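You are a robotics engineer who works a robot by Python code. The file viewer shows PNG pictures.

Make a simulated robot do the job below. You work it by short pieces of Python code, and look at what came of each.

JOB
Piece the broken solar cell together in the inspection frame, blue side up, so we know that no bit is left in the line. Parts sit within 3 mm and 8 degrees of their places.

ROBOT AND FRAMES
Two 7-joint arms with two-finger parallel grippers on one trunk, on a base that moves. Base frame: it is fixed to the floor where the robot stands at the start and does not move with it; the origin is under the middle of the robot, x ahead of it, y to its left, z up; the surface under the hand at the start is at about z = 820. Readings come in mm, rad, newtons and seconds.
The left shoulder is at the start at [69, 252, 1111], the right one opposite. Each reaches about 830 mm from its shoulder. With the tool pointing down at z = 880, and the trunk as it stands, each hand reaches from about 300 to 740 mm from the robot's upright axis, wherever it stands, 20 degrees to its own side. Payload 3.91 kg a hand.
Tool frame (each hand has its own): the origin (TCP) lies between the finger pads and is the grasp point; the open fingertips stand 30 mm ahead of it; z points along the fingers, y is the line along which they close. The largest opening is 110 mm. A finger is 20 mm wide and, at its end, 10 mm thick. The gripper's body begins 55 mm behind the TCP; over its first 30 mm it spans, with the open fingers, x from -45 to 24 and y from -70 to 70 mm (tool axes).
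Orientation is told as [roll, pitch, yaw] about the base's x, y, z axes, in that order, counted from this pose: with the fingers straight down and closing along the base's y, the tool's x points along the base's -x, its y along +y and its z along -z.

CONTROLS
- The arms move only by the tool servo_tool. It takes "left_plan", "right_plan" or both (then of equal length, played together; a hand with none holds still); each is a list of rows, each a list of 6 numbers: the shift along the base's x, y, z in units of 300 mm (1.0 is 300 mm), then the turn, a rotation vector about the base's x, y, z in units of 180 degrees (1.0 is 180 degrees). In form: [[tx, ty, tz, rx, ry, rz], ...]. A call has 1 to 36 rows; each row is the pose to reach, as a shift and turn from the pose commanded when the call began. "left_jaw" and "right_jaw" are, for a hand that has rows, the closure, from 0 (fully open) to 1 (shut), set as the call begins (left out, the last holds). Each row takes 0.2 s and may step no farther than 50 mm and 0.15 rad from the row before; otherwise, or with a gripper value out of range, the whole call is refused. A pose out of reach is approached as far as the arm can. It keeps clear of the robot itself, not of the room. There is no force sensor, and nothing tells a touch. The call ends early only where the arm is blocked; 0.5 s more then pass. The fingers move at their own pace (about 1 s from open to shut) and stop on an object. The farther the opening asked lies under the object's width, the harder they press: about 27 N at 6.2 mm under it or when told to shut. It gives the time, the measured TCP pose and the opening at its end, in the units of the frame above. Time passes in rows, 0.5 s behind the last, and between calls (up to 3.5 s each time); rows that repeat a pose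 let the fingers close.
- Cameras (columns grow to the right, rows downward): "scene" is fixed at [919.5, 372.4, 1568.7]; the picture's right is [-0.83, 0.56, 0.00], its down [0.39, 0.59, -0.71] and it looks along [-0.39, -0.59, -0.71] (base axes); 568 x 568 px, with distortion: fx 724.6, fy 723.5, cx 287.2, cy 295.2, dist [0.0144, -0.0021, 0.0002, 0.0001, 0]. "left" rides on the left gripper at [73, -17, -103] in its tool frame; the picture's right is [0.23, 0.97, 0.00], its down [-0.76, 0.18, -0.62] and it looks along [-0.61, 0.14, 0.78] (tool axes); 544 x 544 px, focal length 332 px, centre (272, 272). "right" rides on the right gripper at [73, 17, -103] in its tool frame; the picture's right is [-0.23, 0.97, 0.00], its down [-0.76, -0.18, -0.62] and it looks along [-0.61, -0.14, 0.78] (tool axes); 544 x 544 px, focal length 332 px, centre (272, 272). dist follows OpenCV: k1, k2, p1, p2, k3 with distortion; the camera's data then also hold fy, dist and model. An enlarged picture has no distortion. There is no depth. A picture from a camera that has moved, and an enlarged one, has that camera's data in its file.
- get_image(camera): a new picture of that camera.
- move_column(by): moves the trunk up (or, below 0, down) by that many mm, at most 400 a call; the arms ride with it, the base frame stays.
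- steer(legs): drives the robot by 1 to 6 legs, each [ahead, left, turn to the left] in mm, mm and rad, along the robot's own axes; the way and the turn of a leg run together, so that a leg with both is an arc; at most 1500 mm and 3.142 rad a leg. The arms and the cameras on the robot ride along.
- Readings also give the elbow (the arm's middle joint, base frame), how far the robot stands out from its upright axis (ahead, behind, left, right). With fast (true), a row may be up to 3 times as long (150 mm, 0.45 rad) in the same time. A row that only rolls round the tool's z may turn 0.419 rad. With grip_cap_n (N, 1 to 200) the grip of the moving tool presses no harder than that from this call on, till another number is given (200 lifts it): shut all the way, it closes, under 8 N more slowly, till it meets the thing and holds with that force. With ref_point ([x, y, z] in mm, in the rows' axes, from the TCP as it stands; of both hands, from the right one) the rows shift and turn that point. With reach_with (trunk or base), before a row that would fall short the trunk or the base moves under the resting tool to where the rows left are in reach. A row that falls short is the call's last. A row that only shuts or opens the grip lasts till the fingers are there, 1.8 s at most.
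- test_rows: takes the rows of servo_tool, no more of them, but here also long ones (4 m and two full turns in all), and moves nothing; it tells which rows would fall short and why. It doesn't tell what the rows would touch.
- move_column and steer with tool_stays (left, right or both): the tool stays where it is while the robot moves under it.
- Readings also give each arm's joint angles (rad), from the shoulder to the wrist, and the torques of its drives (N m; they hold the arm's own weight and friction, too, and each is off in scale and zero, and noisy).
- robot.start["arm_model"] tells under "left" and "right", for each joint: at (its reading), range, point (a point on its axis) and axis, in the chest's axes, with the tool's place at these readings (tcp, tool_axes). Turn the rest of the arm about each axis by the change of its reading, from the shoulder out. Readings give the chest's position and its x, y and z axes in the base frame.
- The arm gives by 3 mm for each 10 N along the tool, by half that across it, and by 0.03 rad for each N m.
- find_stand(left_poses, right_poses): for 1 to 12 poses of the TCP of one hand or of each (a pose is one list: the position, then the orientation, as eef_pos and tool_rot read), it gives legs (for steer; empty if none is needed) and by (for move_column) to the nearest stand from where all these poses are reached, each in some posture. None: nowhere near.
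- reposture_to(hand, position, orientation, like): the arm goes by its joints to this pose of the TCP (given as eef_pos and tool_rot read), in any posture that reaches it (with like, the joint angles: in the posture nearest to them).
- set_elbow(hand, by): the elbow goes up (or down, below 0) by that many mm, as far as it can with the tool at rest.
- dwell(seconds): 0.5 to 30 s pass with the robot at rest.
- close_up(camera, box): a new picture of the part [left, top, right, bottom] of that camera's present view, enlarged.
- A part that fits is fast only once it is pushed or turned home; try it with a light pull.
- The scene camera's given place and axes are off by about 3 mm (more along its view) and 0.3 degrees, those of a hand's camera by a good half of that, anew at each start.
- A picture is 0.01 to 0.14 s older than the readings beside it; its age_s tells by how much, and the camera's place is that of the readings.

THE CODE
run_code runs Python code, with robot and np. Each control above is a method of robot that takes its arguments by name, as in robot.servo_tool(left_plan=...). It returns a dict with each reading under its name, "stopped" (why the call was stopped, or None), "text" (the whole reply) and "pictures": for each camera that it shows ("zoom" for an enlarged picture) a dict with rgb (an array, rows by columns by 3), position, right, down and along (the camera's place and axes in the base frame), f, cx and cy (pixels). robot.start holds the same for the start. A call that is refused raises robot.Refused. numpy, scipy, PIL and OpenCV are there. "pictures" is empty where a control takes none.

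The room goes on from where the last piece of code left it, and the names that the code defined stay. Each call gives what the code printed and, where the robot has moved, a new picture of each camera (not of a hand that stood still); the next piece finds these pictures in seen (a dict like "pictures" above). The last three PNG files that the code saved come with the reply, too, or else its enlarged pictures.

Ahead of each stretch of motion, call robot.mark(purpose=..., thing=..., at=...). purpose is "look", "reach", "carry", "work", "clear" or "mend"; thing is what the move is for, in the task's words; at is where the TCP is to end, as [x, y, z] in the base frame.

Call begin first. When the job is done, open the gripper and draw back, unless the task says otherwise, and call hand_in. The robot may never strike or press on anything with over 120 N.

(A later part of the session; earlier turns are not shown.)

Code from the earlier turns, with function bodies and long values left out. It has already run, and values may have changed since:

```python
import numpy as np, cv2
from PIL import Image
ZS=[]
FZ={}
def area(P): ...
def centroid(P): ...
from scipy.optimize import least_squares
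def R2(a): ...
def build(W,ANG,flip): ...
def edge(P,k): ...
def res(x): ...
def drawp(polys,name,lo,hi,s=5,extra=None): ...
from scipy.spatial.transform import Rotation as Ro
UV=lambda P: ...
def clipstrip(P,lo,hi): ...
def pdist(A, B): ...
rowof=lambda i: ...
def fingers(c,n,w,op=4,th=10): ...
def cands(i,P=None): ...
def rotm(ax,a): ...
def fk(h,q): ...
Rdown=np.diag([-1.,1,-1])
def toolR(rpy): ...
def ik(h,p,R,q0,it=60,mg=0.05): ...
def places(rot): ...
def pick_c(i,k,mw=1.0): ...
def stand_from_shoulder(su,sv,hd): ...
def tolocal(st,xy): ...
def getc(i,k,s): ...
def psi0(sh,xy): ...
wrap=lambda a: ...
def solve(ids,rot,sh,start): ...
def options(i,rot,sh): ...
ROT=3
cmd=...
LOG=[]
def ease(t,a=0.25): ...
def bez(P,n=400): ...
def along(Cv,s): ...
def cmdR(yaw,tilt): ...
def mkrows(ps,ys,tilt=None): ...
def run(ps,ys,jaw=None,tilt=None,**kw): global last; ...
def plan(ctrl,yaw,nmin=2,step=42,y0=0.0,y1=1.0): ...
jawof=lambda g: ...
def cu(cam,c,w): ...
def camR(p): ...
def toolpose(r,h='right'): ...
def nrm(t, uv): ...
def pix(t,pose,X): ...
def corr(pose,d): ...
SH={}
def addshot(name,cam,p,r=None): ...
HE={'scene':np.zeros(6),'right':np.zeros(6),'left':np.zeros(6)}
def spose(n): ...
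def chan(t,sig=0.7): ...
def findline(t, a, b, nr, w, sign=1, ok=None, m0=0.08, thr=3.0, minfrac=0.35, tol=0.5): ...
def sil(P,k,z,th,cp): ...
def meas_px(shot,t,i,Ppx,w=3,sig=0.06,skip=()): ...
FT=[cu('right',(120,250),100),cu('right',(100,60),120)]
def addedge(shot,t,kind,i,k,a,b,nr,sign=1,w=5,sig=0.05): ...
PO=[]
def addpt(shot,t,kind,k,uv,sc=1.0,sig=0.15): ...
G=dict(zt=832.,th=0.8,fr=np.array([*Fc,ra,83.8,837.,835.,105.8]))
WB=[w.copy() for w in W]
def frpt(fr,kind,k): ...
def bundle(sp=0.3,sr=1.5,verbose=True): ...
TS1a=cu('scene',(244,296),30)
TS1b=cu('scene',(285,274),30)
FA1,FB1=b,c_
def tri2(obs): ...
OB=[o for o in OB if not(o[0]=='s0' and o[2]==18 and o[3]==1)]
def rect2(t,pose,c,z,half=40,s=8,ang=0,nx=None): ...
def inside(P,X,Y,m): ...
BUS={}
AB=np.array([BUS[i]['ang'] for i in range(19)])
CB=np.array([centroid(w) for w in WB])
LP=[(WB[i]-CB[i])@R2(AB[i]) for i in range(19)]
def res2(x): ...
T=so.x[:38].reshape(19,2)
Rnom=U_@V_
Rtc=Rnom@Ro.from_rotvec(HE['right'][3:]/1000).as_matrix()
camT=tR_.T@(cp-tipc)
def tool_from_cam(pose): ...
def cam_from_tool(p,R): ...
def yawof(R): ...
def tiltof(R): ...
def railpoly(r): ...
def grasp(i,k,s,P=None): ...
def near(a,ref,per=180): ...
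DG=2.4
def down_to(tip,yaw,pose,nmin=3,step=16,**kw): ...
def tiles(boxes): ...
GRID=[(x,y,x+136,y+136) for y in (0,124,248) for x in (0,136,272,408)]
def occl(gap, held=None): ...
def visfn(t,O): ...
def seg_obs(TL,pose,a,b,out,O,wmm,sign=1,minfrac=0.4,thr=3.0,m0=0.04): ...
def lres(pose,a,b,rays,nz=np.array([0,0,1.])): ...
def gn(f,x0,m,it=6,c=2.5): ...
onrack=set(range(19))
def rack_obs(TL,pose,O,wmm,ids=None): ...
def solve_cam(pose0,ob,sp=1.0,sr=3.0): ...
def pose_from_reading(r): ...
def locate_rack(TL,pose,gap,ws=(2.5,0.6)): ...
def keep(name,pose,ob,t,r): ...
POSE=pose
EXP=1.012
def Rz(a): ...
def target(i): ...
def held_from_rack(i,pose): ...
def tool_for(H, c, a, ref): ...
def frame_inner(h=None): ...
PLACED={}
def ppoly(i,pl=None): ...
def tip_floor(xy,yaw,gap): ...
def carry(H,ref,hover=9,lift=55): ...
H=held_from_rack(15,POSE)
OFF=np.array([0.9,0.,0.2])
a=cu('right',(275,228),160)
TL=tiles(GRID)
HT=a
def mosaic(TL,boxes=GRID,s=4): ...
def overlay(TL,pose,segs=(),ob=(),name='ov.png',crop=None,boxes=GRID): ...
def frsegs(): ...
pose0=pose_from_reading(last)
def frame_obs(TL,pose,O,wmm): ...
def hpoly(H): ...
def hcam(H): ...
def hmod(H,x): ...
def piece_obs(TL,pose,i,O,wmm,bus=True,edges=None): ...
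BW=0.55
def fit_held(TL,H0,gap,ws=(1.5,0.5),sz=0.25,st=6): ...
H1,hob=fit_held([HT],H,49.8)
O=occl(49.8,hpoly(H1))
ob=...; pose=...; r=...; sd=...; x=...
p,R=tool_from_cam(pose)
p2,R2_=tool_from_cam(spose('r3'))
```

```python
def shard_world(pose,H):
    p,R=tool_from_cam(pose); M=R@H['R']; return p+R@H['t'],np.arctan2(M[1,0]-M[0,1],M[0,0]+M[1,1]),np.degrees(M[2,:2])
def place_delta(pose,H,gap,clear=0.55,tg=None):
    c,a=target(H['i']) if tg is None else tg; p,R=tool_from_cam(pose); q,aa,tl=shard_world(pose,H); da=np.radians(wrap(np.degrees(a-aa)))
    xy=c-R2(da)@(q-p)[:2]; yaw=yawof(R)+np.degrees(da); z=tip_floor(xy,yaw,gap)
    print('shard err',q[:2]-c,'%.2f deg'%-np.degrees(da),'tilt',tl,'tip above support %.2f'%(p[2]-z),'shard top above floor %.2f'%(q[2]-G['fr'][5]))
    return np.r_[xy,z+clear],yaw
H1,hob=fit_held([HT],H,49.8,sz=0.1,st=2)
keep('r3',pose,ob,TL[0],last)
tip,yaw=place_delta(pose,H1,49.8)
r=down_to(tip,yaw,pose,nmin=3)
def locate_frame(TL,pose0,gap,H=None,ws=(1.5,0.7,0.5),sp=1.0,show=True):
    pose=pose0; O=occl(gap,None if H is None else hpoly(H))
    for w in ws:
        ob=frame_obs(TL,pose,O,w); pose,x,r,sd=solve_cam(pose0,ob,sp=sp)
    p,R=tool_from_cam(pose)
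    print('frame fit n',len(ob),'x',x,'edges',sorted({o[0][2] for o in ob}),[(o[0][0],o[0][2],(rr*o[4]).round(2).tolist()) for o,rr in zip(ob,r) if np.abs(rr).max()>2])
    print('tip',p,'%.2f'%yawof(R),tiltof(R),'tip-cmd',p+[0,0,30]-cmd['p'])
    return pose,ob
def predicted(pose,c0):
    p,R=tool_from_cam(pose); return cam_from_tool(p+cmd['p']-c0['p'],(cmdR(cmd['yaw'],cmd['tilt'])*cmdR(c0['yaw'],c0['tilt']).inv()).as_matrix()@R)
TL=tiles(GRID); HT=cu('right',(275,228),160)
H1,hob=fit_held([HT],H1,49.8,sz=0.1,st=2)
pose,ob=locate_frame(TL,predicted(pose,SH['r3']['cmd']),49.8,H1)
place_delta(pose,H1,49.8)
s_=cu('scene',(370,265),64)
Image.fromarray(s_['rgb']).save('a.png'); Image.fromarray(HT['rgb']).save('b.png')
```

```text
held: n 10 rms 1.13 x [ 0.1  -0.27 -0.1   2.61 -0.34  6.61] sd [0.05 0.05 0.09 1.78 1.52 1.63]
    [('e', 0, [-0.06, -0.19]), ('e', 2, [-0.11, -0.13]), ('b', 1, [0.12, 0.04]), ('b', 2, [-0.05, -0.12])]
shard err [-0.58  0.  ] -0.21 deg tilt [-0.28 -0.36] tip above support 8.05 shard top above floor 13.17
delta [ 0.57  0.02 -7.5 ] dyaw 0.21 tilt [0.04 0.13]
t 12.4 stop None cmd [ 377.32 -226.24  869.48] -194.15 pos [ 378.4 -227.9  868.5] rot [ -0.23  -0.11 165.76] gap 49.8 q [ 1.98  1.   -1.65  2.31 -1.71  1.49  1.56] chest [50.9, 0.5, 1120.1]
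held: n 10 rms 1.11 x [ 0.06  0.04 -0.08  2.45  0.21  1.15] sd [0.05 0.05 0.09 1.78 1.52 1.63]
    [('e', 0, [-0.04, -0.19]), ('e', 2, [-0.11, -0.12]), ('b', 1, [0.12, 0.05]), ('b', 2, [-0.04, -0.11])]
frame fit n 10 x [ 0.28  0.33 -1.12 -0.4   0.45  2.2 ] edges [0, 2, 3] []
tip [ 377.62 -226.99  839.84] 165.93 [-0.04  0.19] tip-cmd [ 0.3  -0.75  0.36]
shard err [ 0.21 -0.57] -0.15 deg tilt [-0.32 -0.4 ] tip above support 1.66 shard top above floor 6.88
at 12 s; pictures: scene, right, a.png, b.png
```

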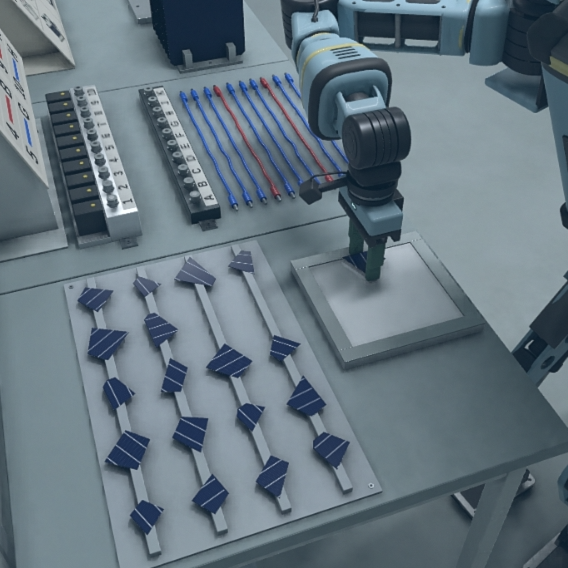

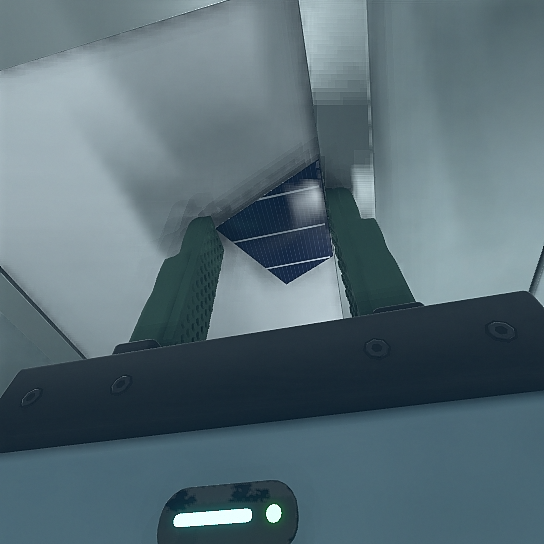

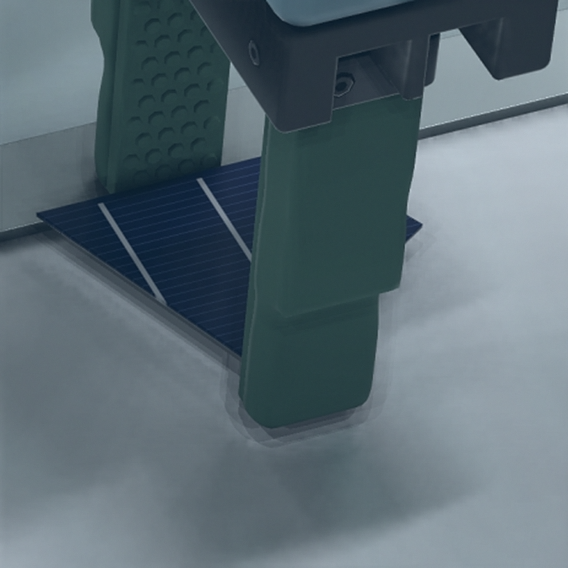

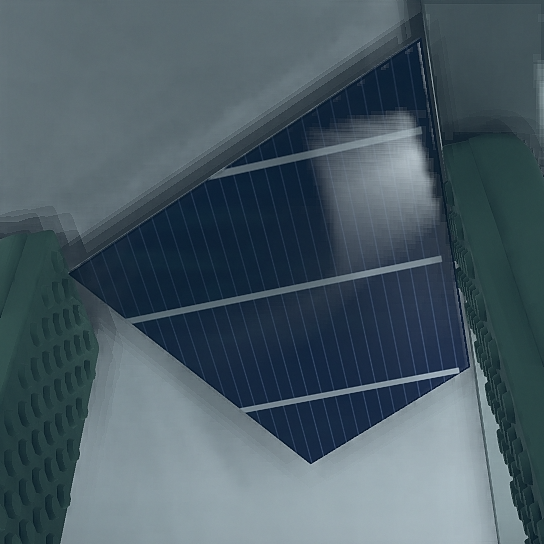

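```python
print(TL[0]['position'],TL[-1]['position'],HT['position'],seen['right']['position'],TL[0]['age_s'],seen['right']['age_s'])
TL=tiles(GRID)
print(TL[0]['position'])
pose,ob=locate_frame(TL,pose,49.8,H1)
place_delta(pose,H1,49.8)
print([(o[0][0],o[0][2],(lres(pose,o[1],o[2],o[3])).round(2).tolist()) for o in ob])
def save(im,name,mx=1400):
    s=min(1,mx/max(im.shape[:2])); Image.fromarray(cv2.resize(im,None,fx=s,fy=s,interpolation=cv2.INTER_AREA) if s<1 else im).save(name)
overlay(TL,pose,frsegs(),ob); save(np.array(Image.open('ov.png')),'ovs.png')
```

```text
[ 445.5 -262.6  972.3] [ 445.5 -262.6  972.3] [ 445.5 -262.6  972.3] [ 445.5 -262.6  972.3] 0.04 0.04
[ 445.5 -262.6  972.3]
frame fit n 10 x [-0.19  0.1  -0.12 -0.06  0.97  0.93] edges [0, 2, 3] []
tip [ 377.62 -226.97  840.  ] 165.93 [-0.1   0.23] tip-cmd [ 0.3  -0.73  0.52]
shard err [ 0.21 -0.54] -0.16 deg tilt [-0.25 -0.42] tip above support 1.82 shard top above floor 7.05
[('in', 0, [-0.21, -0.25]), ('in', 0, [0.11, 0.11]), ('in', 0, [-0.0, -0.03]), ('out', 0, [0.14, 0.09]), ('out', 0, [0.06, 0.03]), ('in', 2, [0.04, -0.02]), ('floor', 2, [-0.01, -0.03]), ('out', 2, [0.0, -0.01]), ('in', 3, [0.09, 0.03]), ('in', 3, [-0.02, -0.07])]
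at 12 s; pictures: ovs.png
```

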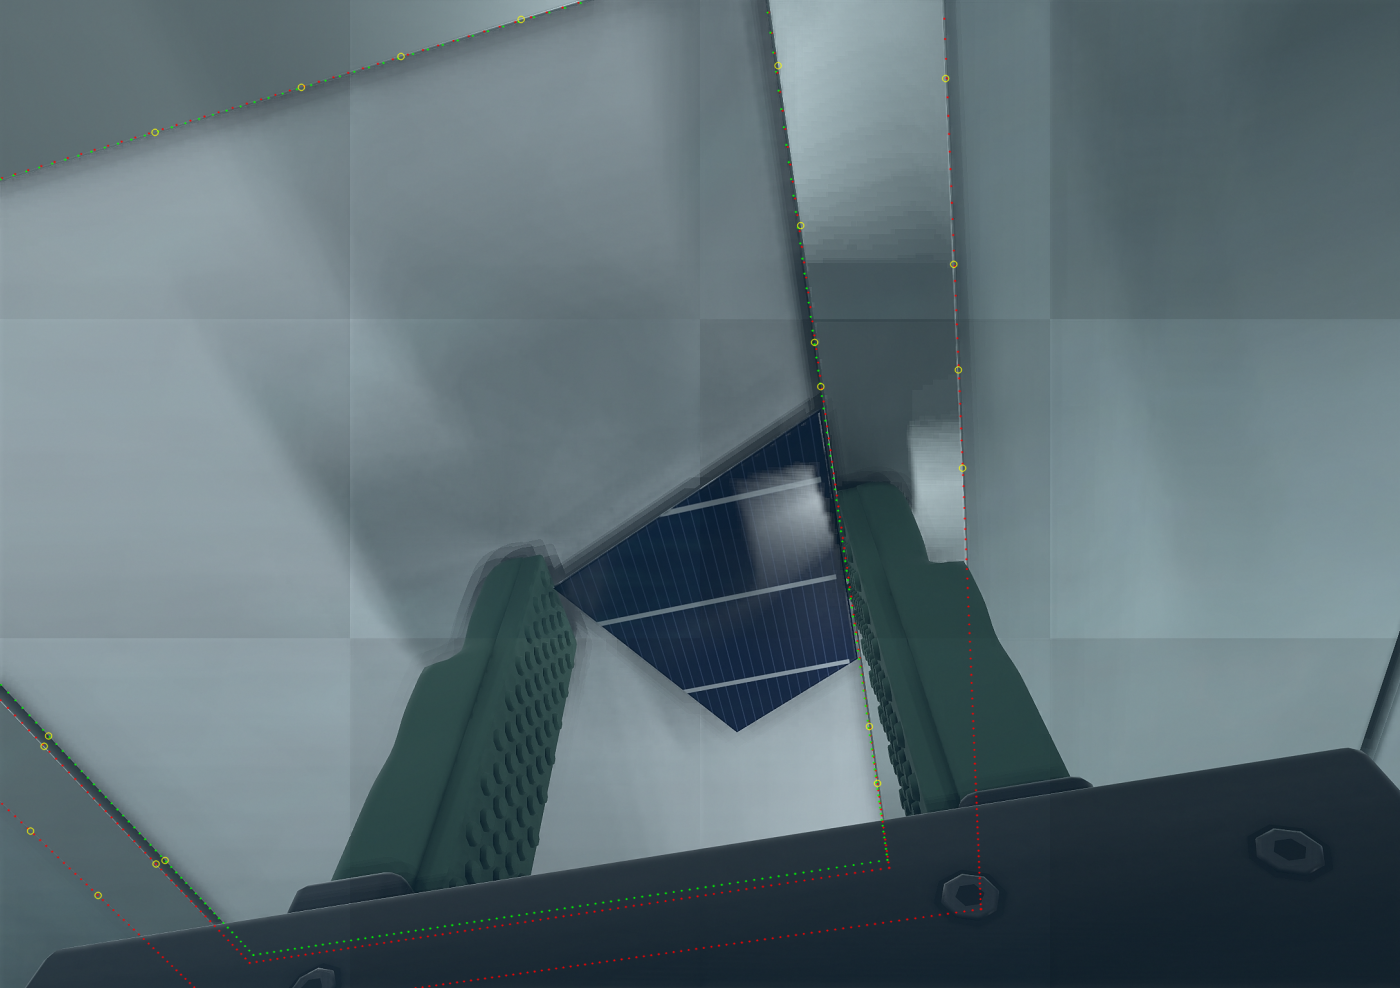

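```python
keep('r4',pose,ob,TL[0],last)
def nudge(tip,yaw,pose,gain=1.0,n=1,**kw):
    p,R=tool_from_cam(pose); d=(np.array(tip)-p)*gain; dy=wrap(yaw-yawof(R))*gain; print('delta',d,'dyaw %.2f'%dy)
    return run([cmd['p']+d*(k+1)/n for k in range(n)],[cmd['yaw']+dy*(k+1)/n for k in range(n)],**kw)
c0=dict(cmd); tip,yaw=place_delta(pose,H1,49.8); nudge(tip,yaw,pose)
TL=tiles(GRID)
pose,ob=locate_frame(TL,predicted(pose,c0),49.8,H1)
place_delta(pose,H1,49.8)
```

```text
shard err [ 0.21 -0.54] -0.16 deg tilt [-0.25 -0.42] tip above support 1.82 shard top above floor 7.05
delta [-0.22  0.56 -1.27] dyaw 0.16
t 12.7 stop None cmd [ 377.1  -225.68  868.2 ] -194.00 pos [ 378.4 -227.9  868.4] rot [ -0.23  -0.11 165.76] gap 49.8 q [ 1.98  1.   -1.65  2.31 -1.72  1.49  1.56] chest [50.7, 0.6, 1120.1]
frame fit n 10 x [ 0.48  0.3  -1.18 -0.09 -0.93  2.75] edges [0, 2, 3] []
tip [ 377.66 -226.99  839.85] 165.93 [-0.15  0.26] tip-cmd [ 0.56 -1.3   1.64]
shard err [ 0.25 -0.56] -0.16 deg tilt [-0.2  -0.43] tip above support 1.67 shard top above floor 6.90
at 13 s; pictures: scene, 174_zoom.png, 175_zoom.png, 176_zoom.png
```

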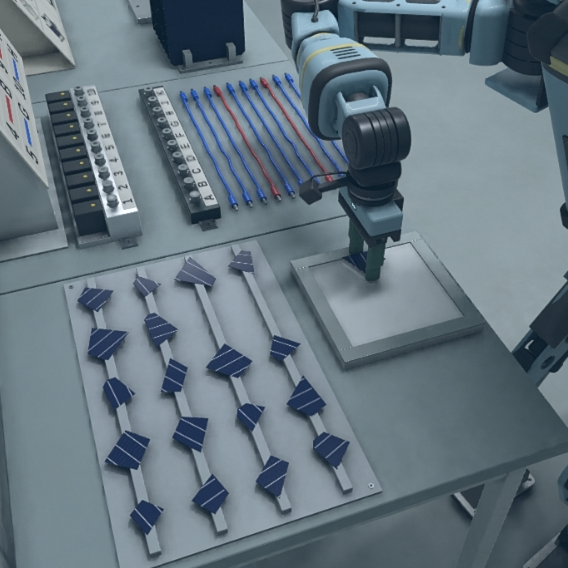

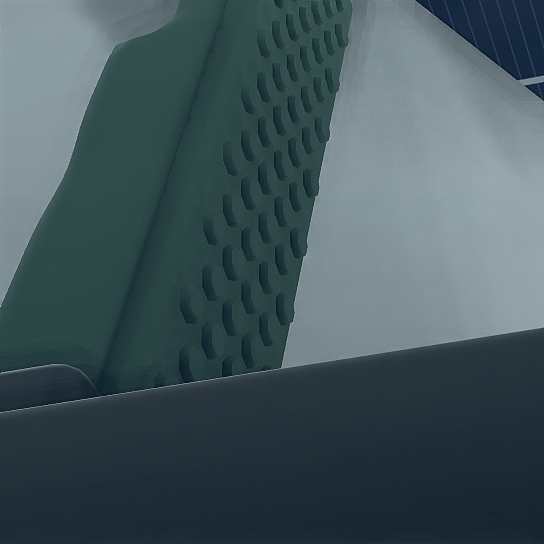

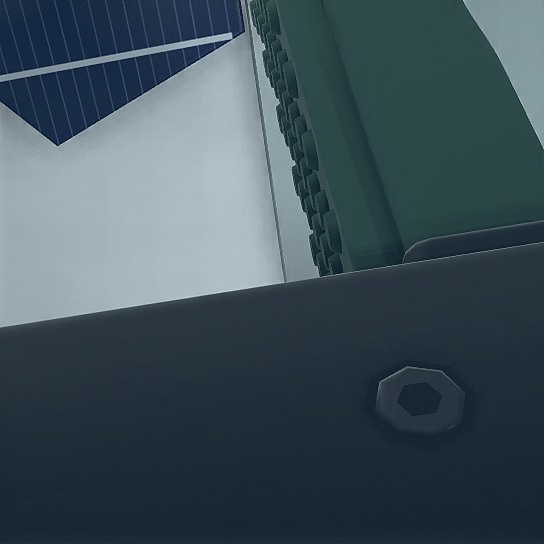

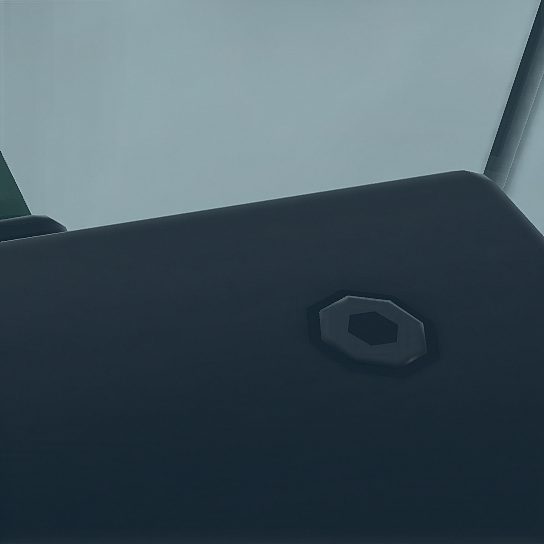

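```python
np.set_printoptions(precision=3)
for l in LOG: print(l['time'],np.array(l['right_joint torques']),np.array(l['right_joint angles']),l['chest position'])
np.set_printoptions(precision=2)
print(last['text'])
keep('r5',pose,ob,TL[0],last)
s_=cu('scene',(357,252),30); s2_=cu('scene',(374,276),30)
p,R=tool_from_cam(pose)
ims=[]
for t in (s_,s2_):
    im=t['rgb'].copy()
    for X in [p+R@[x,y*25.7,0] for x in(-9.65,9.65) for y in(-1,1)]+list(hpoly(H1)@R.T+p):
        cv2.circle(im,tuple(np.round(pix(t,spose('s0'),X)[0]*16).astype(int)),48,(255,0,0),1,cv2.LINE_AA,4)
    for a,b,col in frsegs():
        for q in pix(t,spose('s0'),a+np.linspace(0,1,80)[:,None]*(b-a)): cv2.circle(im,tuple(np.round(q*16).astype(int)),20,col,-1,cv2.LINE_AA,4)
    ims.append(im)
save(np.hstack(ims),'a.png')
```

```text
4.4 [16.73  0.47  9.1   0.13 -0.12 -0.15 -0.1 ] [ 2.047  0.773 -1.616  1.663 -1.595  1.511 -0.792] [50.7, 0.5, 1120.8]
5.7 [17.17  1.24  8.95  0.36 -0.1  -0.14  0.  ] [ 1.993  0.785 -1.632  1.676 -1.637  1.456 -0.78 ] [50.7, 0.5, 1120.8]
7.2 [16.76  1.23  9.02  0.39 -0.13 -0.06 -0.03] [ 1.993  0.785 -1.632  1.676 -1.637  1.456 -0.78 ] [50.7, 0.5, 1120.8]
11.3 [11.81  1.11  7.82  0.93 -0.18 -0.14 -0.07] [ 1.997  1.002 -1.642  2.314 -1.695  1.494  1.567] [50.9, 0.5, 1120.1]
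12.4 [11.76  1.52  7.73  0.59 -0.2  -0.21 -0.01] [ 1.983  1.002 -1.649  2.309 -1.714  1.485  1.564] [50.9, 0.5, 1120.1]
12.7 [11.04  0.75  6.86  0.49 -0.24 -0.04  0.02] [ 1.981  1.002 -1.649  2.309 -1.716  1.485  1.564] [50.7, 0.6, 1120.1]
time: 12.7
left_eef_pos: [209.6, 339.8, 679.7]
left_tool_rot: [0.0, 0.0, 0.002]
left_finger_gap: 110.3
left_joint angles: [1.511, 1.396, -2.079, 2.386, 0.604, -1.011, 1.318]
left_joint torques: [4.15, 5.99, 3.15, 4.54, 0.12, 0.02, 0.15]
left_elbow: [131.2, 574.5, 1054.3]
right_eef_pos: [378.4, -227.9, 868.4]
right_tool_rot: [-0.004, -0.002, 2.893]
right_finger_gap: 49.8
right_joint angles: [1.981, 1.002, -1.649, 2.309, -1.716, 1.485, 1.564]
right_joint torques: [11.04, 0.75, 6.86, 0.49, -0.24, -0.04, 0.02]
right_elbow: [270.0, -517.3, 1086.8]
right joints allow a turn about the tool's z of: [1.396, -4.538]
trunk travel left (down, up): [-375.0, 139.0]
robot x, y, heading: [-2.4, -0.3, 0.004]
stands out: [472.0, 300.0, 646.0, 581.0]
chest position: [50.7, 0.6, 1120.1]
chest axes: [[0.8747, 0.0, -0.4847], [0.0, 1.0, -0.0001], [0.4847, 0.0, 0.8747]]
at 13 s; pictures: a.png
```

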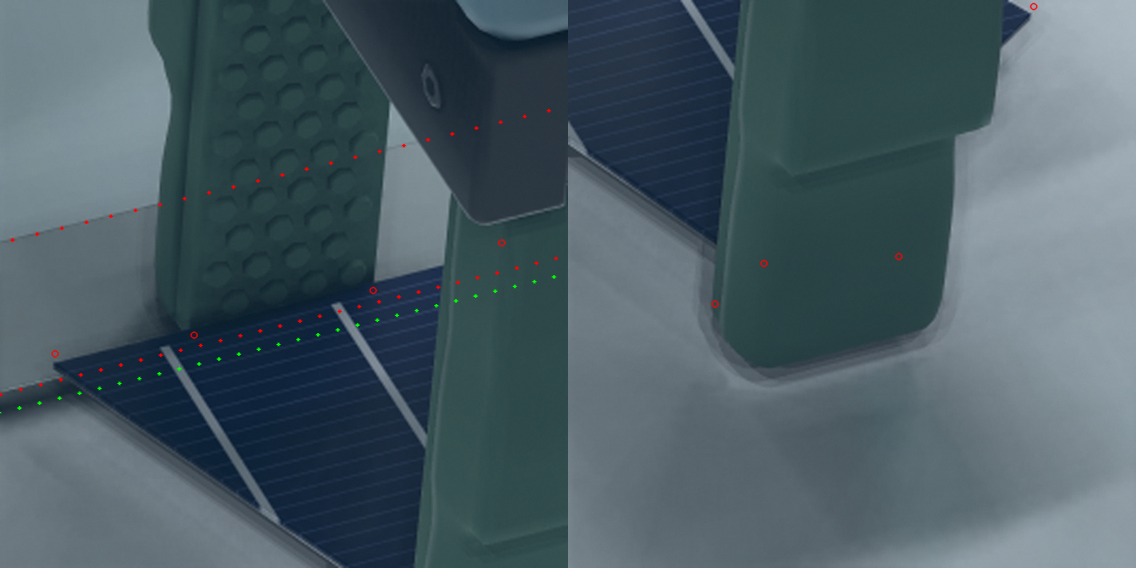

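```python
FT0=[cu('scene',c,64) for c in [(303,268),(358,255),(411,241),(440,280),(470,320),(410,338),(350,355),(326,311)]]
def frame_obs_static(name,TLs,w=0.8):
    ob=frame_obs(TLs,spose(name),[],w); po=spose(name)
    print(name,[(o[0][0],o[0][2],(lres(po,o[1],o[2],o[3])).round(2).tolist()) for o in ob]); return ob
obs0=frame_obs_static('s0',list(FZ[k] for k in('s_a','s_b','s_c','s_d'))+[FT0[k] for k in(3,5,7)],1.0)
obr0=frame_obs_static('r0',[FZ['r_a'],FZ['r_d']]); obl0=frame_obs_static('l0',[FZ['l_d']]); obr1=frame_obs_static('r1',FT)
V=hpoly(H1); cpose=spose('r5')
for uv,t,j in (((55,364),s_,None),((462,13),s2_,None)):
    pw=V@R.T+p; j=np.argmin(np.linalg.norm(pix(t,spose('s0'),pw)-uv,axis=1))
    X,e=tri2([('s0',t,uv),('r5',HT,pix(HT,cpose,pw[j])[0])]); print(j,X,e,'model',pw[j],'diff',X-pw[j])
save(FT0[0]['rgb'][:64,:64],'a.png')
```

```text
s0 [('in', 0, [-0.23, -0.21]), ('in', 0, [-0.18, -0.18]), ('floor', 0, [-0.25, -0.24]), ('floor', 0, [-0.2, -0.2]), ('out', 0, [0.01, 0.02]), ('out', 0, [0.11, 0.14]), ('in', 1, [-0.15, -0.17]), ('in', 1, [-0.14, -0.1]), ('in', 1, [-0.17, -0.12]), ('floor', 1, [-0.07, -0.06]), ('floor', 1, [-0.05, -0.04]), ('floor', 1, [-0.07, -0.05]), ('out', 1, [0.15, 0.14]), ('out', 1, [0.08, -0.03]), ('out', 1, [0.1, 0.05]), ('in', 2, [0.11, 0.12]), ('in', 2, [0.21, 0.23]), ('in', 2, [0.21, 0.23]), ('out', 2, [0.13, 0.16]), ('out', 2, [0.21, 0.22]), ('out', 2, [0.27, 0.27]), ('in', 3, [0.07, 0.07]), ('in', 3, [0.04, 0.05]), ('in', 3, [0.0, 0.06]), ('out', 3, [0.15, 0.16]), ('out', 3, [0.11, 0.13]), ('out', 3, [0.13, 0.17])]
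r0 [('in', 0, [-0.32, -0.32]), ('out', 0, [0.17, 0.19]), ('in', 2, [-0.03, -0.01]), ('floor', 2, [-0.02, -0.02]), ('in', 3, [-0.11, -0.1]), ('in', 3, [0.13, 0.14]), ('out', 3, [0.26, 0.28]), ('out', 3, [-0.01, 0.02])]
l0 [('in', 2, [0.08, 0.08]), ('out', 2, [0.27, 0.23]), ('in', 3, [-0.23, -0.22]), ('floor', 3, [-0.23, -0.23]), ('out', 3, [0.05, 0.05])]
r1 [('in', 0, [-0.14, -0.13]), ('floor', 0, [-0.05, -0.03]), ('out', 0, [0.16, 0.21]), ('in', 3, [0.03, 0.04]), ('in', 3, [-0.3, -0.28]), ('out', 3, [0.19, 0.2]), ('out', 3, [0.21, 0.23])]
2 [ 395.19 -257.62  840.84] [0.2, 0.2] model [ 395.57 -257.6   842.33] diff [-0.38 -0.02 -1.5 ]
0 [ 343.43 -217.81  842.44] [0.36, 0.36] model [ 343.32 -217.88  842.88] diff [ 0.11  0.07 -0.44]
at 13 s; pictures: a.png
```

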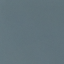

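```python
for nm,o_ in (('s0',obs0),('r0',obr0),('l0',obl0),('r1',obr1)):
    for (kind,i,k),a,b,ry,sg in o_: OB.append((nm,kind,i,k,ry,sg))
PO=[p_ for p_ in PO if False]+[]
PO.append(('r1','in',0,nrm(FT[0],np.array([255.,327]))[0],0.3))
bundle(sp=0.7,sr=2.5)
FP=[tri2(o) for o in ([('s0',TS1b,(299,450)),('r1',FA1,(301,138))],[('s0',TS1b,(163,338)),('r1',FA1,(386,345))],[('s0',TS1a,(399,427)),('r1',FB1,(165,172))])]
print(FP); cp,Rc=spose('r1'); Rtc2=Rnom@Ro.from_rotvec(HE['right'][3:]/1000).as_matrix(); print('camT',(Rc@Rtc2.T).T@(cp-(FP[1][0]+FP[2][0])/2),camT)
for n in ('r1','r2','r3','r4','r5'):
    p,R=tool_from_cam(spose(n)); rr=SH[n]['r']; print(n,p,tiltof(R),'%.2f'%yawof(R),'reading',np.array(rr['right_eef_pos'])-[0,0,30],np.degrees(rr['right_tool_rot']))
p,R=tool_from_cam(spose('r5'))
for uv,t,j in (((55,364),s_,2),((462,13),s2_,0)):
    pw=V@R.T+p; X,e=tri2([('s0',t,uv),('r5',HT,pix(HT,spose('r5'),pw[j])[0])]); print(j,X,e,'model',pw[j],'diff',X-pw[j])
```

```text
scene [ 1.02 -1.99 -0.69  2.68 -0.09  1.71] [1.34 1.16 2.18 0.26 1.23 1.22]
right [-0.19 -1.05 -0.7   1.84  0.36 -1.15] [0.33 0.93 1.14 1.16 1.5  1.6 ]
left [ 0.09  2.26  4.23 -2.19 -0.55 -0.58] [0.91 1.09 1.31 2.02 2.07 2.09]
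r0 [-0.34 -0.34  0.53 -1.53 -0.81 -0.18]
l0 [ 0.02  0.38  0.33 -1.52 -0.38 -0.4 ]
r1 [-0.02  0.4  -0.33  1.4  -3.24 -1.5 ]
r2 [-0.05 -0.86  0.15  1.   -0.79  0.28]
r3 [ 0.29  0.22 -0.89 -0.07  1.14 -0.16]
r4 [0.03 0.25 0.21 0.32 1.93 0.35]
r5 [0.06 0.15 0.28 0.15 2.04 0.41]
zt 835.36 +- 1.56 th 0.54 +- 0.05 fr [ 388.03 -169.3    -0.25   84.28  839.02  836.55  104.93] -14.235707608446575 [0.38 0.37 0.   0.19 1.55 1.55 0.24]
rms 0.6784966123279877 [('s0', 'rack', 18, 1, [0.21, 0.24]), ('r2', 'rack', 15, 2, [-0.37, -0.41])]
[[0.09]
 [0.07]]
[(array([ 511.57, -237.49,  862.25]), [0.05, 0.05]), (array([ 513.81, -256.6 ,  862.52]), [0.04, 0.04]), (array([ 573.14, -230.25,  862.3 ]), [0.03, 0.03])]
camT [  74.12   17.53 -132.44] [  74.26   17.78 -132.59]
r1 [ 543.49 -243.54  862.22] [-0.05  0.23] -83.54 reading [ 541.7 -243.2  861.6] [ -0.34  -0.11 -83.54]
r2 [ 538.95 -245.81  832.48] [ 0.28 -0.09] -84.02 reading [ 536.9 -245.9  831.6] [  0.     0.29 -83.94]
r3 [ 377.63 -226.66  846.6 ] [0.06 0.19] 165.79 reading [ 376.9 -227.3  845.3] [ -0.34  -0.11 165.7 ]
r4 [ 378.33 -227.22  839.87] [0.12 0.17] 165.87 reading [ 378.4 -227.9  838.5] [ -0.23  -0.11 165.76]
r5 [ 378.35 -227.24  839.69] [0.08 0.13] 165.84 reading [ 378.4 -227.9  838.4] [ -0.23  -0.11 165.76]
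2 [ 396.04 -257.9   841.41] [0.1, 0.1] model [ 396.21 -257.9   842.09] diff [-0.16 -0.01 -0.68]
0 [ 344.43 -218.2   842.86] [0.2, 0.2] model [ 344.02 -218.09  842.68] diff [ 0.41 -0.11  0.19]
at 13 s; pictures: none, as the robot has not moved
```

```python
def busfit(i,t,pose,P,ang):
    c=centroid(P)
    for it in range(2):
        im,X,Y=rect2(t,pose,c,G['zt'],ang=ang); L=(P-c)@R2(ang); m=inside(L,X,Y,1.0)
        g=im[...,1].astype(float); g-=np.median(g[m]); w=np.clip(g-20,0,None)*m
        ph=np.angle((w*np.exp(2j*np.pi*Y/18.44)).sum())/(2*np.pi)*18.44; kk=np.round((Y-ph)/18.44); ok=(np.abs(Y-ph-kk*18.44)<1.3)&(w>0)
        ks=[k for k in np.unique(kk[ok]) if w[ok&(kk==k)].sum()>12000]
        ok&=np.isin(kk,ks); A=np.c_[X[ok],np.stack([kk[ok]==k for k in ks],1)]; sw=np.sqrt(w[ok])
        co=np.linalg.lstsq(A*sw[:,None],Y[ok]*sw,rcond=None)[0]; ang+=co[0]
    return dict(ang=ang,ys=co[1:])
for i in range(19): BUS[i]=busfit(i,ZS[i],spose('s0'),WB[i],AB[i])
print('bus pitch',np.mean(np.concatenate([np.diff(BUS[i]['ys']) for i in range(19)])))
AB=np.array([BUS[i]['ang'] for i in range(19)]); CB=np.array([centroid(w) for w in WB]); LP=[(WB[i]-CB[i])@R2(AB[i]) for i in range(19)]
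so=least_squares(res2,np.r_[T.ravel(),0.5,83]); T=so.x[:38].reshape(19,2); print(so.x[38:],np.abs(np.array(res2(so.x))*0.07).max())
railu=[np.median(UV(CB[r])[:,0]) for r in ([0,1,2,4],[5,6,7,8,9],[10,11,12,13],[15,16,17])]
print(UV(CB).T)
Rtc=Rtc2; camT=(Rc@Rtc2.T).T@(cp-(FP[1][0]+FP[2][0])/2)
EXP=1.011
H1,hob=fit_held([HT],held_from_rack(15,spose('r2')),49.8,sz=0.1,st=3)
tip,yaw=place_delta(spose('r3'),H1,49.8,clear=1.25)
c3=SH['r3']['cmd']; p3,R3=tool_from_cam(spose('r3'))
e=c3['p']+tip-p3; ye=c3['yaw']+wrap(yaw-yawof(R3)); print(e,ye,cmd)
c0=c3; run([np.r_[(cmd['p'][:2]+e[:2])/2,e[2]],e],[ye,ye])
TL=tiles(GRID)
pose,ob=locate_frame(TL,predicted(spose('r3'),c3),49.8,H1)
place_delta(pose,H1,49.8); print(last['right_joint torques'])
save(TL[6]['rgb'],'a.png')
```

```text
bus pitch 18.403254746361434
[ 0.55 82.73] 0.11701782251485587
[[ 812.18  812.24  812.19  814.54  812.28  738.02  738.07  738.16  738.17  738.21  663.99  664.07  664.1   664.17  588.8   589.96  590.    590.03  588.51]
 [-198.96 -108.9   -18.82   71.74  161.28 -198.88 -108.81  -18.8    71.3   161.32 -198.9   -18.82   71.34  161.36 -199.4  -108.72  -18.68   71.35  149.58]]
held: n 10 rms 1.12 x [ 0.08 -0.27 -0.1   4.93 -0.29  7.47] sd [0.06 0.04 0.09 2.39 1.85 1.72]
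    [('e', 0, [-0.02, -0.17]), ('e', 2, [-0.1, -0.12]), ('b', 1, [0.14, 0.05]), ('b', 2, [-0.04, -0.11])]
shard err [-0.5   0.12] -0.24 deg tilt [-0.41 -0.49] tip above support 7.77 shard top above floor 13.07
[ 377.23 -226.36  870.46] -194.12544063786748 {'p': array([ 377.1 , -225.68,  868.2 ]), 'yaw': -193.997498473951, 'tilt': array([0., 0.])}
t 13.2 stop None cmd [ 377.23 -226.36  870.46] -194.13 pos [ 376.9 -226.4  869.1] rot [ -0.23  -0.11 165.76] gap 49.8 q [ 1.98  1.   -1.65  2.31 -1.71  1.49  1.57] chest [50.9, 0.5, 1120.1]
frame fit n 10 x [ 0.21  0.8  -0.24 -0.38 -0.14  2.13] edges [0, 2, 3] []
tip [ 377.65 -226.75  840.99] 165.92 [0.11 0.23] tip-cmd [ 0.42 -0.4   0.53]
shard err [-0.58  0.04] -0.10 deg tilt [-0.34 -0.52] tip above support 1.97 shard top above floor 7.27
[12.22, 1.88, 7.79, 0.53, -0.08, -0.07, -0.09]
at 13 s; pictures: scene, a.png
```

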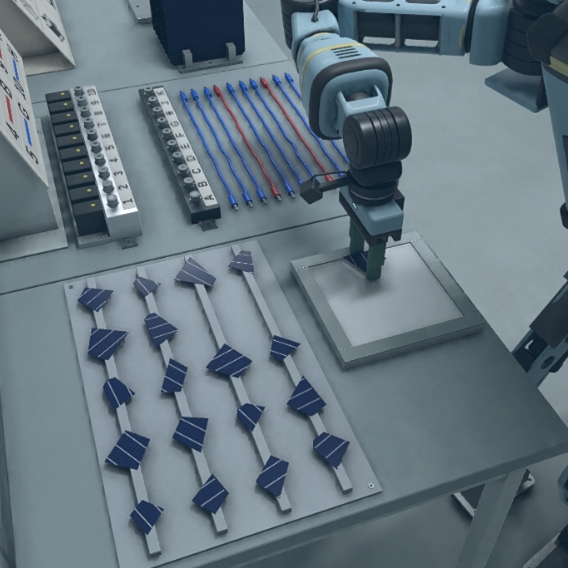

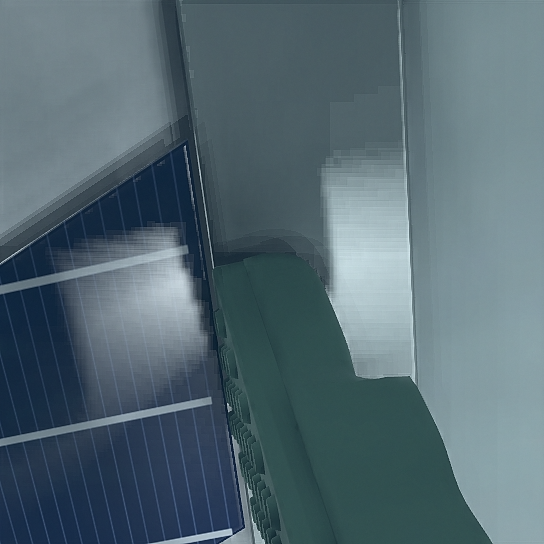

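```python
def reading_pose(t,r):
    # camera pose from the two independent readings
    tp,tR=toolpose(r); p1,R1=tool_from_cam(corr((np.array(t['position'],float),camR(t)),HE['right']))
    Rm=Ro.from_matrix([tR,R1]).mean().as_matrix(); return cam_from_tool((tp+tR@[0,0,30]+p1)/2+OFF,Rm)
def solve_cam(pose0,ob,sp=1.0,sr=1.5):
    # correction is about the fingertip, so that tilt and place priors are separate
    p0,R0=tool_from_cam(pose0)
    mk=lambda x:cam_from_tool(p0+x[:3],Ro.from_rotvec(x[3:]/1000).as_matrix()@R0)
    def f(x):
        po=mk(x); return np.concatenate([lres(po,a,b,ry)/np.hypot(sg,0.05) for _,a,b,ry,sg in ob]+[x[:3]/sp,x[3:]/[sr,sr,3]])
    x,r,sd=gn(f,np.zeros(6),2*len(ob)); return mk(x),x,r[:2*len(ob)].reshape(-1,2),sd
OFF=np.array([0.5,0,1.0])
pose,ob=locate_frame(TL,reading_pose(TL[0],last),49.8,H1,sp=1.5); keep('r6',pose,ob,TL[0],last)
tip,yaw=place_delta(pose,H1,49.8); tip[2]=tool_from_cam(pose)[0][2]-0.2
nudge(tip,yaw,pose,n=2)
TL=tiles(GRID)
pose,ob=locate_frame(TL,reading_pose(TL[0],last),49.8,H1,sp=1.5)
place_delta(pose,H1,49.8); print(last['right_joint torques'],TL[0]['position'],SH['r6']['pose'][0])
save(TL[6]['rgb'][:32,:32],'a.png')
```

```text
frame fit n 7 x [-0.34 -1.2   0.31  0.    0.02  1.65] edges [0, 3] []
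tip [ 377.62 -226.75  841.11] 165.90 [0.27 0.11] tip-cmd [ 0.39 -0.39  0.66]
shard err [-0.62  0.04] -0.13 deg tilt [-0.53 -0.45] tip above support 2.09 shard top above floor 7.37
delta [ 0.61 -0.03 -0.2 ] dyaw 0.13
t 13.7 stop None cmd [ 377.85 -226.38  870.26] -194.00 pos [ 377.2 -226.6  869.2] rot [ -0.23  -0.11 165.76] gap 49.8 q [ 1.98  1.   -1.65  2.31 -1.71  1.49  1.56] chest [50.9, 0.5, 1120.1]
frame fit n 7 x [-0.28 -1.32  0.38 -0.    0.01  1.46] edges [0, 3] []
tip [ 378.01 -227.04  841.27] 165.87 [0.27 0.1 ] tip-cmd [ 0.16 -0.66  1.02]
shard err [-0.24 -0.25] -0.15 deg tilt [-0.53 -0.44] tip above support 2.26 shard top above floor 7.53
[12.14, 1.47, 7.64, 0.98, -0.15, -0.07, -0.08] [ 445.1 -260.4  972.8] [ 444.8 -260.2  972.7]
at 14 s; pictures: scene, a.png
```

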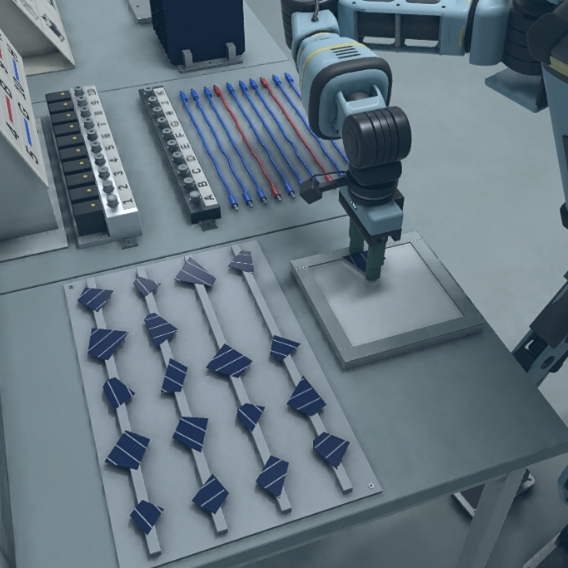

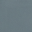

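```python
pose,ob=locate_frame(TL,reading_pose(TL[0],last),49.8,H1,sp=1.5,ws=(3,1.0,0.6,0.5)); keep('r7',pose,ob,TL[0],last)
place_delta(pose,H1,49.8); before=shard_world(pose,H1)
robot.mark(purpose='clear',thing='solar cell shard',at=[float(v) for v in cmd['p']])
run([cmd['p']],[cmd['yaw']],jaw=jawof(49.8+7))
HT2=cu('right',(275,228),160); s_=cu('scene',(370,265),64)
def incam(pose,c,a,z): 
    R=Rz(a); return R.T@(pose[0]-np.r_[c,z]),R.T@pose[1]
def fit_flat(TL,pose,i,c,a,gap,ws=(2.0,0.6,0.4),edges=None,O=None):
    z=G['fr'][5]+G['th']; x=np.zeros(3); O=occl(gap) if O is None else O
    for w in ws:
        ob=piece_obs(TL,incam(pose,c+x[:2],a+x[2]/30,z),i,O,w,edges=edges)
        f=lambda x:np.concatenate([lres(incam(pose,c+x[:2],a+x[2]/30,z),p,q,ry)/sg for _,p,q,ry,sg in ob]+[x/3])
        x,r,sd=gn(f,x,2*len(ob))
    r=r[:2*len(ob)].reshape(-1,2); ct,at=target(i)
    print('flat',i,'n',len(ob),'rms %.2f'%np.sqrt((r**2).mean()),'moved',x[:2],'%.2f deg'%np.degrees(x[2]/30),'sd',sd,'| off target',c+x[:2]-ct,'%.2f deg'%wrap(np.degrees(a+x[2]/30-at)))
    print('   ',[(o[0][0],o[0][2],(rr*o[4]).round(2).tolist()) for o,rr in zip(ob,r) if np.abs(rr).max()>2])
    return c+x[:2],a+x[2]/30
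PLACED[15]=fit_flat([HT2],pose,15,before[0][:2],before[1],56.8)
save(np.hstack([HT2['rgb'],s_['rgb'][:544]]),'a.png')
```

```text
frame fit n 10 x [-0.28 -1.36 -0.08 -0.74  0.15  1.22] edges [0, 2, 3] []
tip [ 378.01 -227.09  840.82] 165.86 [0.23 0.11] tip-cmd [ 0.17 -0.7   0.56]
shard err [-0.24 -0.29] -0.17 deg tilt [-0.49 -0.44] tip above support 1.80 shard top above floor 7.08
t 14.3 stop None cmd [ 377.85 -226.38  870.26] -194.00 pos [ 377.2 -226.6  869.2] rot [ -0.23  -0.11 165.76] gap 57.0 q [ 1.98  1.   -1.65  2.31 -1.71  1.49  1.56] chest [50.9, 0.5, 1120.1]
flat 15 n 10 rms 1.34 moved [-0.23  0.28] 0.35 deg sd [0.02 0.04 0.05] | off target [-0.47 -0.01] 0.18 deg
    [('e', 1, [-0.25, -0.15])]
at 14 s; pictures: scene, right, a.png
```

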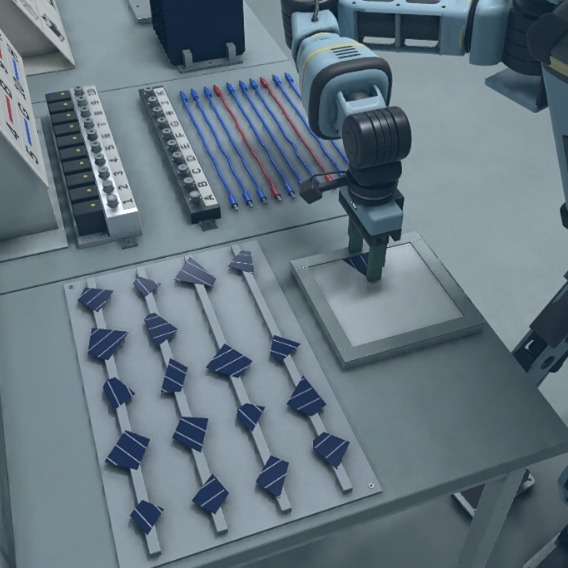

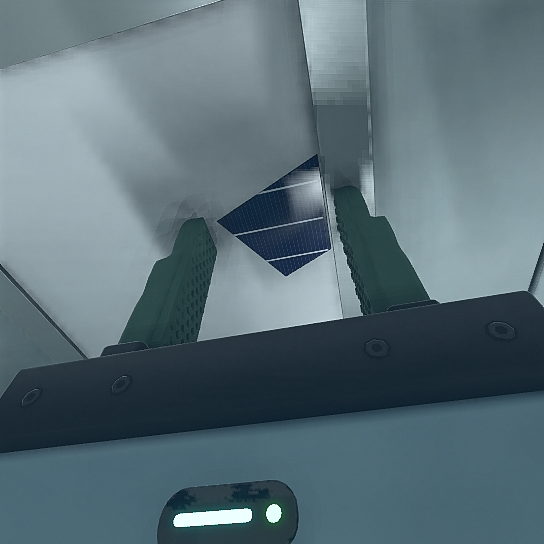

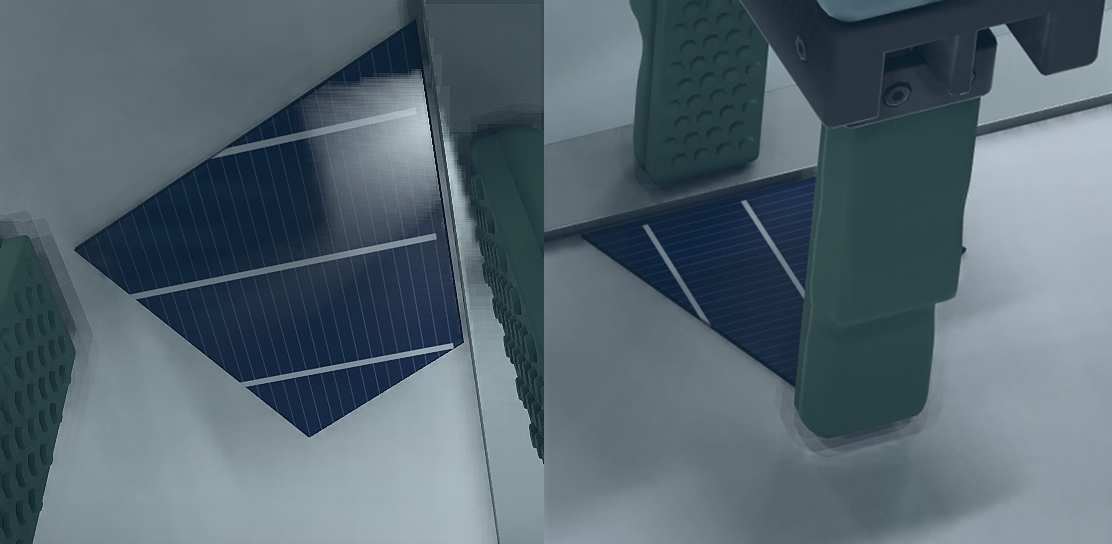

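```python
GS={}
def reach(i,k,s,ref,hover=8,lift=55,op=8,**kw):
    g=grasp(i,k,s); g.update(i=i,k=k,s=s,psi=near(np.degrees(np.arctan2(g['n'][1],g['n'][0]))-90,ref)); GS.clear(); GS.update(g)
    nb=min([pdist(f,WB[j]) for f in fingers(g['c'],g['n'],g['w'],op=op/2+1,th=11) for j in onrack if j!=i]+[99])
    print({k_:np.round(v,2) for k_,v in g.items()},'neighbour %.1f'%nb)
    e=np.r_[g['c'],G['zt']+hover+30]-OFFR; s0=cmd['p']
    ps,ys=plan([s0+[0,0,lift],s0+[0,0,lift],e+[0,0,lift-hover],e+[0,0,lift-hover],e],g['psi'],nmin=9,y0=0.1,y1=0.92)
    tt=robot.test_rows(right_plan=mkrows(ps,ys))
    if 'every row' not in tt['text']: print(tt['text']); return None
    robot.mark(purpose='reach',thing='solar cell shard',at=[float(v) for v in np.r_[g['c'],G['zt']+27.3]-OFFR])
    return run(ps,ys,jaw=jawof(g['w']+op),**kw)
OFFR=np.array([1.1,-0.5,0.3]); OFF=np.array([0.5,-0.3,0.8])
REL={15:dict(t=HT2,shot='r7',TL=TL)}
reach(11,3,-1.5,-152)
def look_rack(ws=(3,1.0,0.5)):
    global TL,pose,ob
    TL=tiles(GRID); p0=reading_pose(TL[0],last); pose=p0; O=occl(last['right_finger_gap'])
    for w in ws:
        ob=rack_obs(TL,pose,O,w); pose,x,r,sd=solve_cam(p0,ob,sp=2.0)
    p,R=tool_from_cam(pose)
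    print('rack fit n',len(ob),'pieces',sorted({o[0][1] for o in ob}),'rms %.2f'%np.sqrt((r**2).mean()),'x',x,'sd',sd,[(o[0][1:],(rr*np.hypot(o[4],.05)).round(2).tolist()) for o,rr in zip(ob,r) if np.abs(rr).max()>3])
    print('tip',p,'%.2f'%yawof(R),tiltof(R),'tip-cmd',p+[0,0,30]-cmd['p'],'| to grasp',R.T@(np.r_[GS['c'],G['zt']-0.3-DG]-p),'dyaw %.2f'%wrap(GS['psi']-yawof(R)))
look_rack()
SC=[cu('scene',(368,262),64)]
print(fit_flat(SC,spose('s0'),15,*PLACED[15],0,O=[],ws=(1,0.6,0.5)))
save(mosaic(TL)['rgb'],'a.png',1000)
```

```text
{'c': array([ 639.64, -179.1 ]), 'n': array([ 0.47, -0.88]), 'w': np.float64(48.3), 'q': np.float64(9.7), 'rail': np.float64(2.87), 'i': np.int64(11), 'k': np.int64(3), 's': np.float64(-1.5), 'psi': np.float64(-151.76)} neighbour 22.7
t 17.0 stop None cmd [ 638.54 -178.6   873.06] -151.76 pos [ 639.4 -180.6  873.1] rot [  -0.06   -0.11 -151.89] gap 57.0 q [ 2.    0.4  -1.59  1.1  -1.61  1.5   0.21] chest [50.9, 0.3, 1121.8]
rack fit n 32 pieces [6, 7, 11, 12, 16, 17] rms 0.92 x [ 0.55  0.54 -0.51  0.85  0.43  0.29] sd [0.02 0.02 0.02 0.39 0.43 0.2 ] [((11, 2), [-0.2, -0.07])]
tip [ 639.71 -179.37  844.32] -151.87 [0.08 0.14] tip-cmd [ 1.18 -0.77  1.26] | to grasp [ 0.08 -0.25 11.66] dyaw 0.11
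flat 15 n 9 rms 0.75 moved [ 0.35 -0.25] -0.10 deg sd [0.03 0.06 0.06] | off target [-0.12 -0.26] 0.08 deg
    [('e', 1, [-0.19, -0.1])]
(array([ 371.85, -231.15]), np.float64(-1.8179258387171153))
at 17 s; pictures: scene, right, a.png
```

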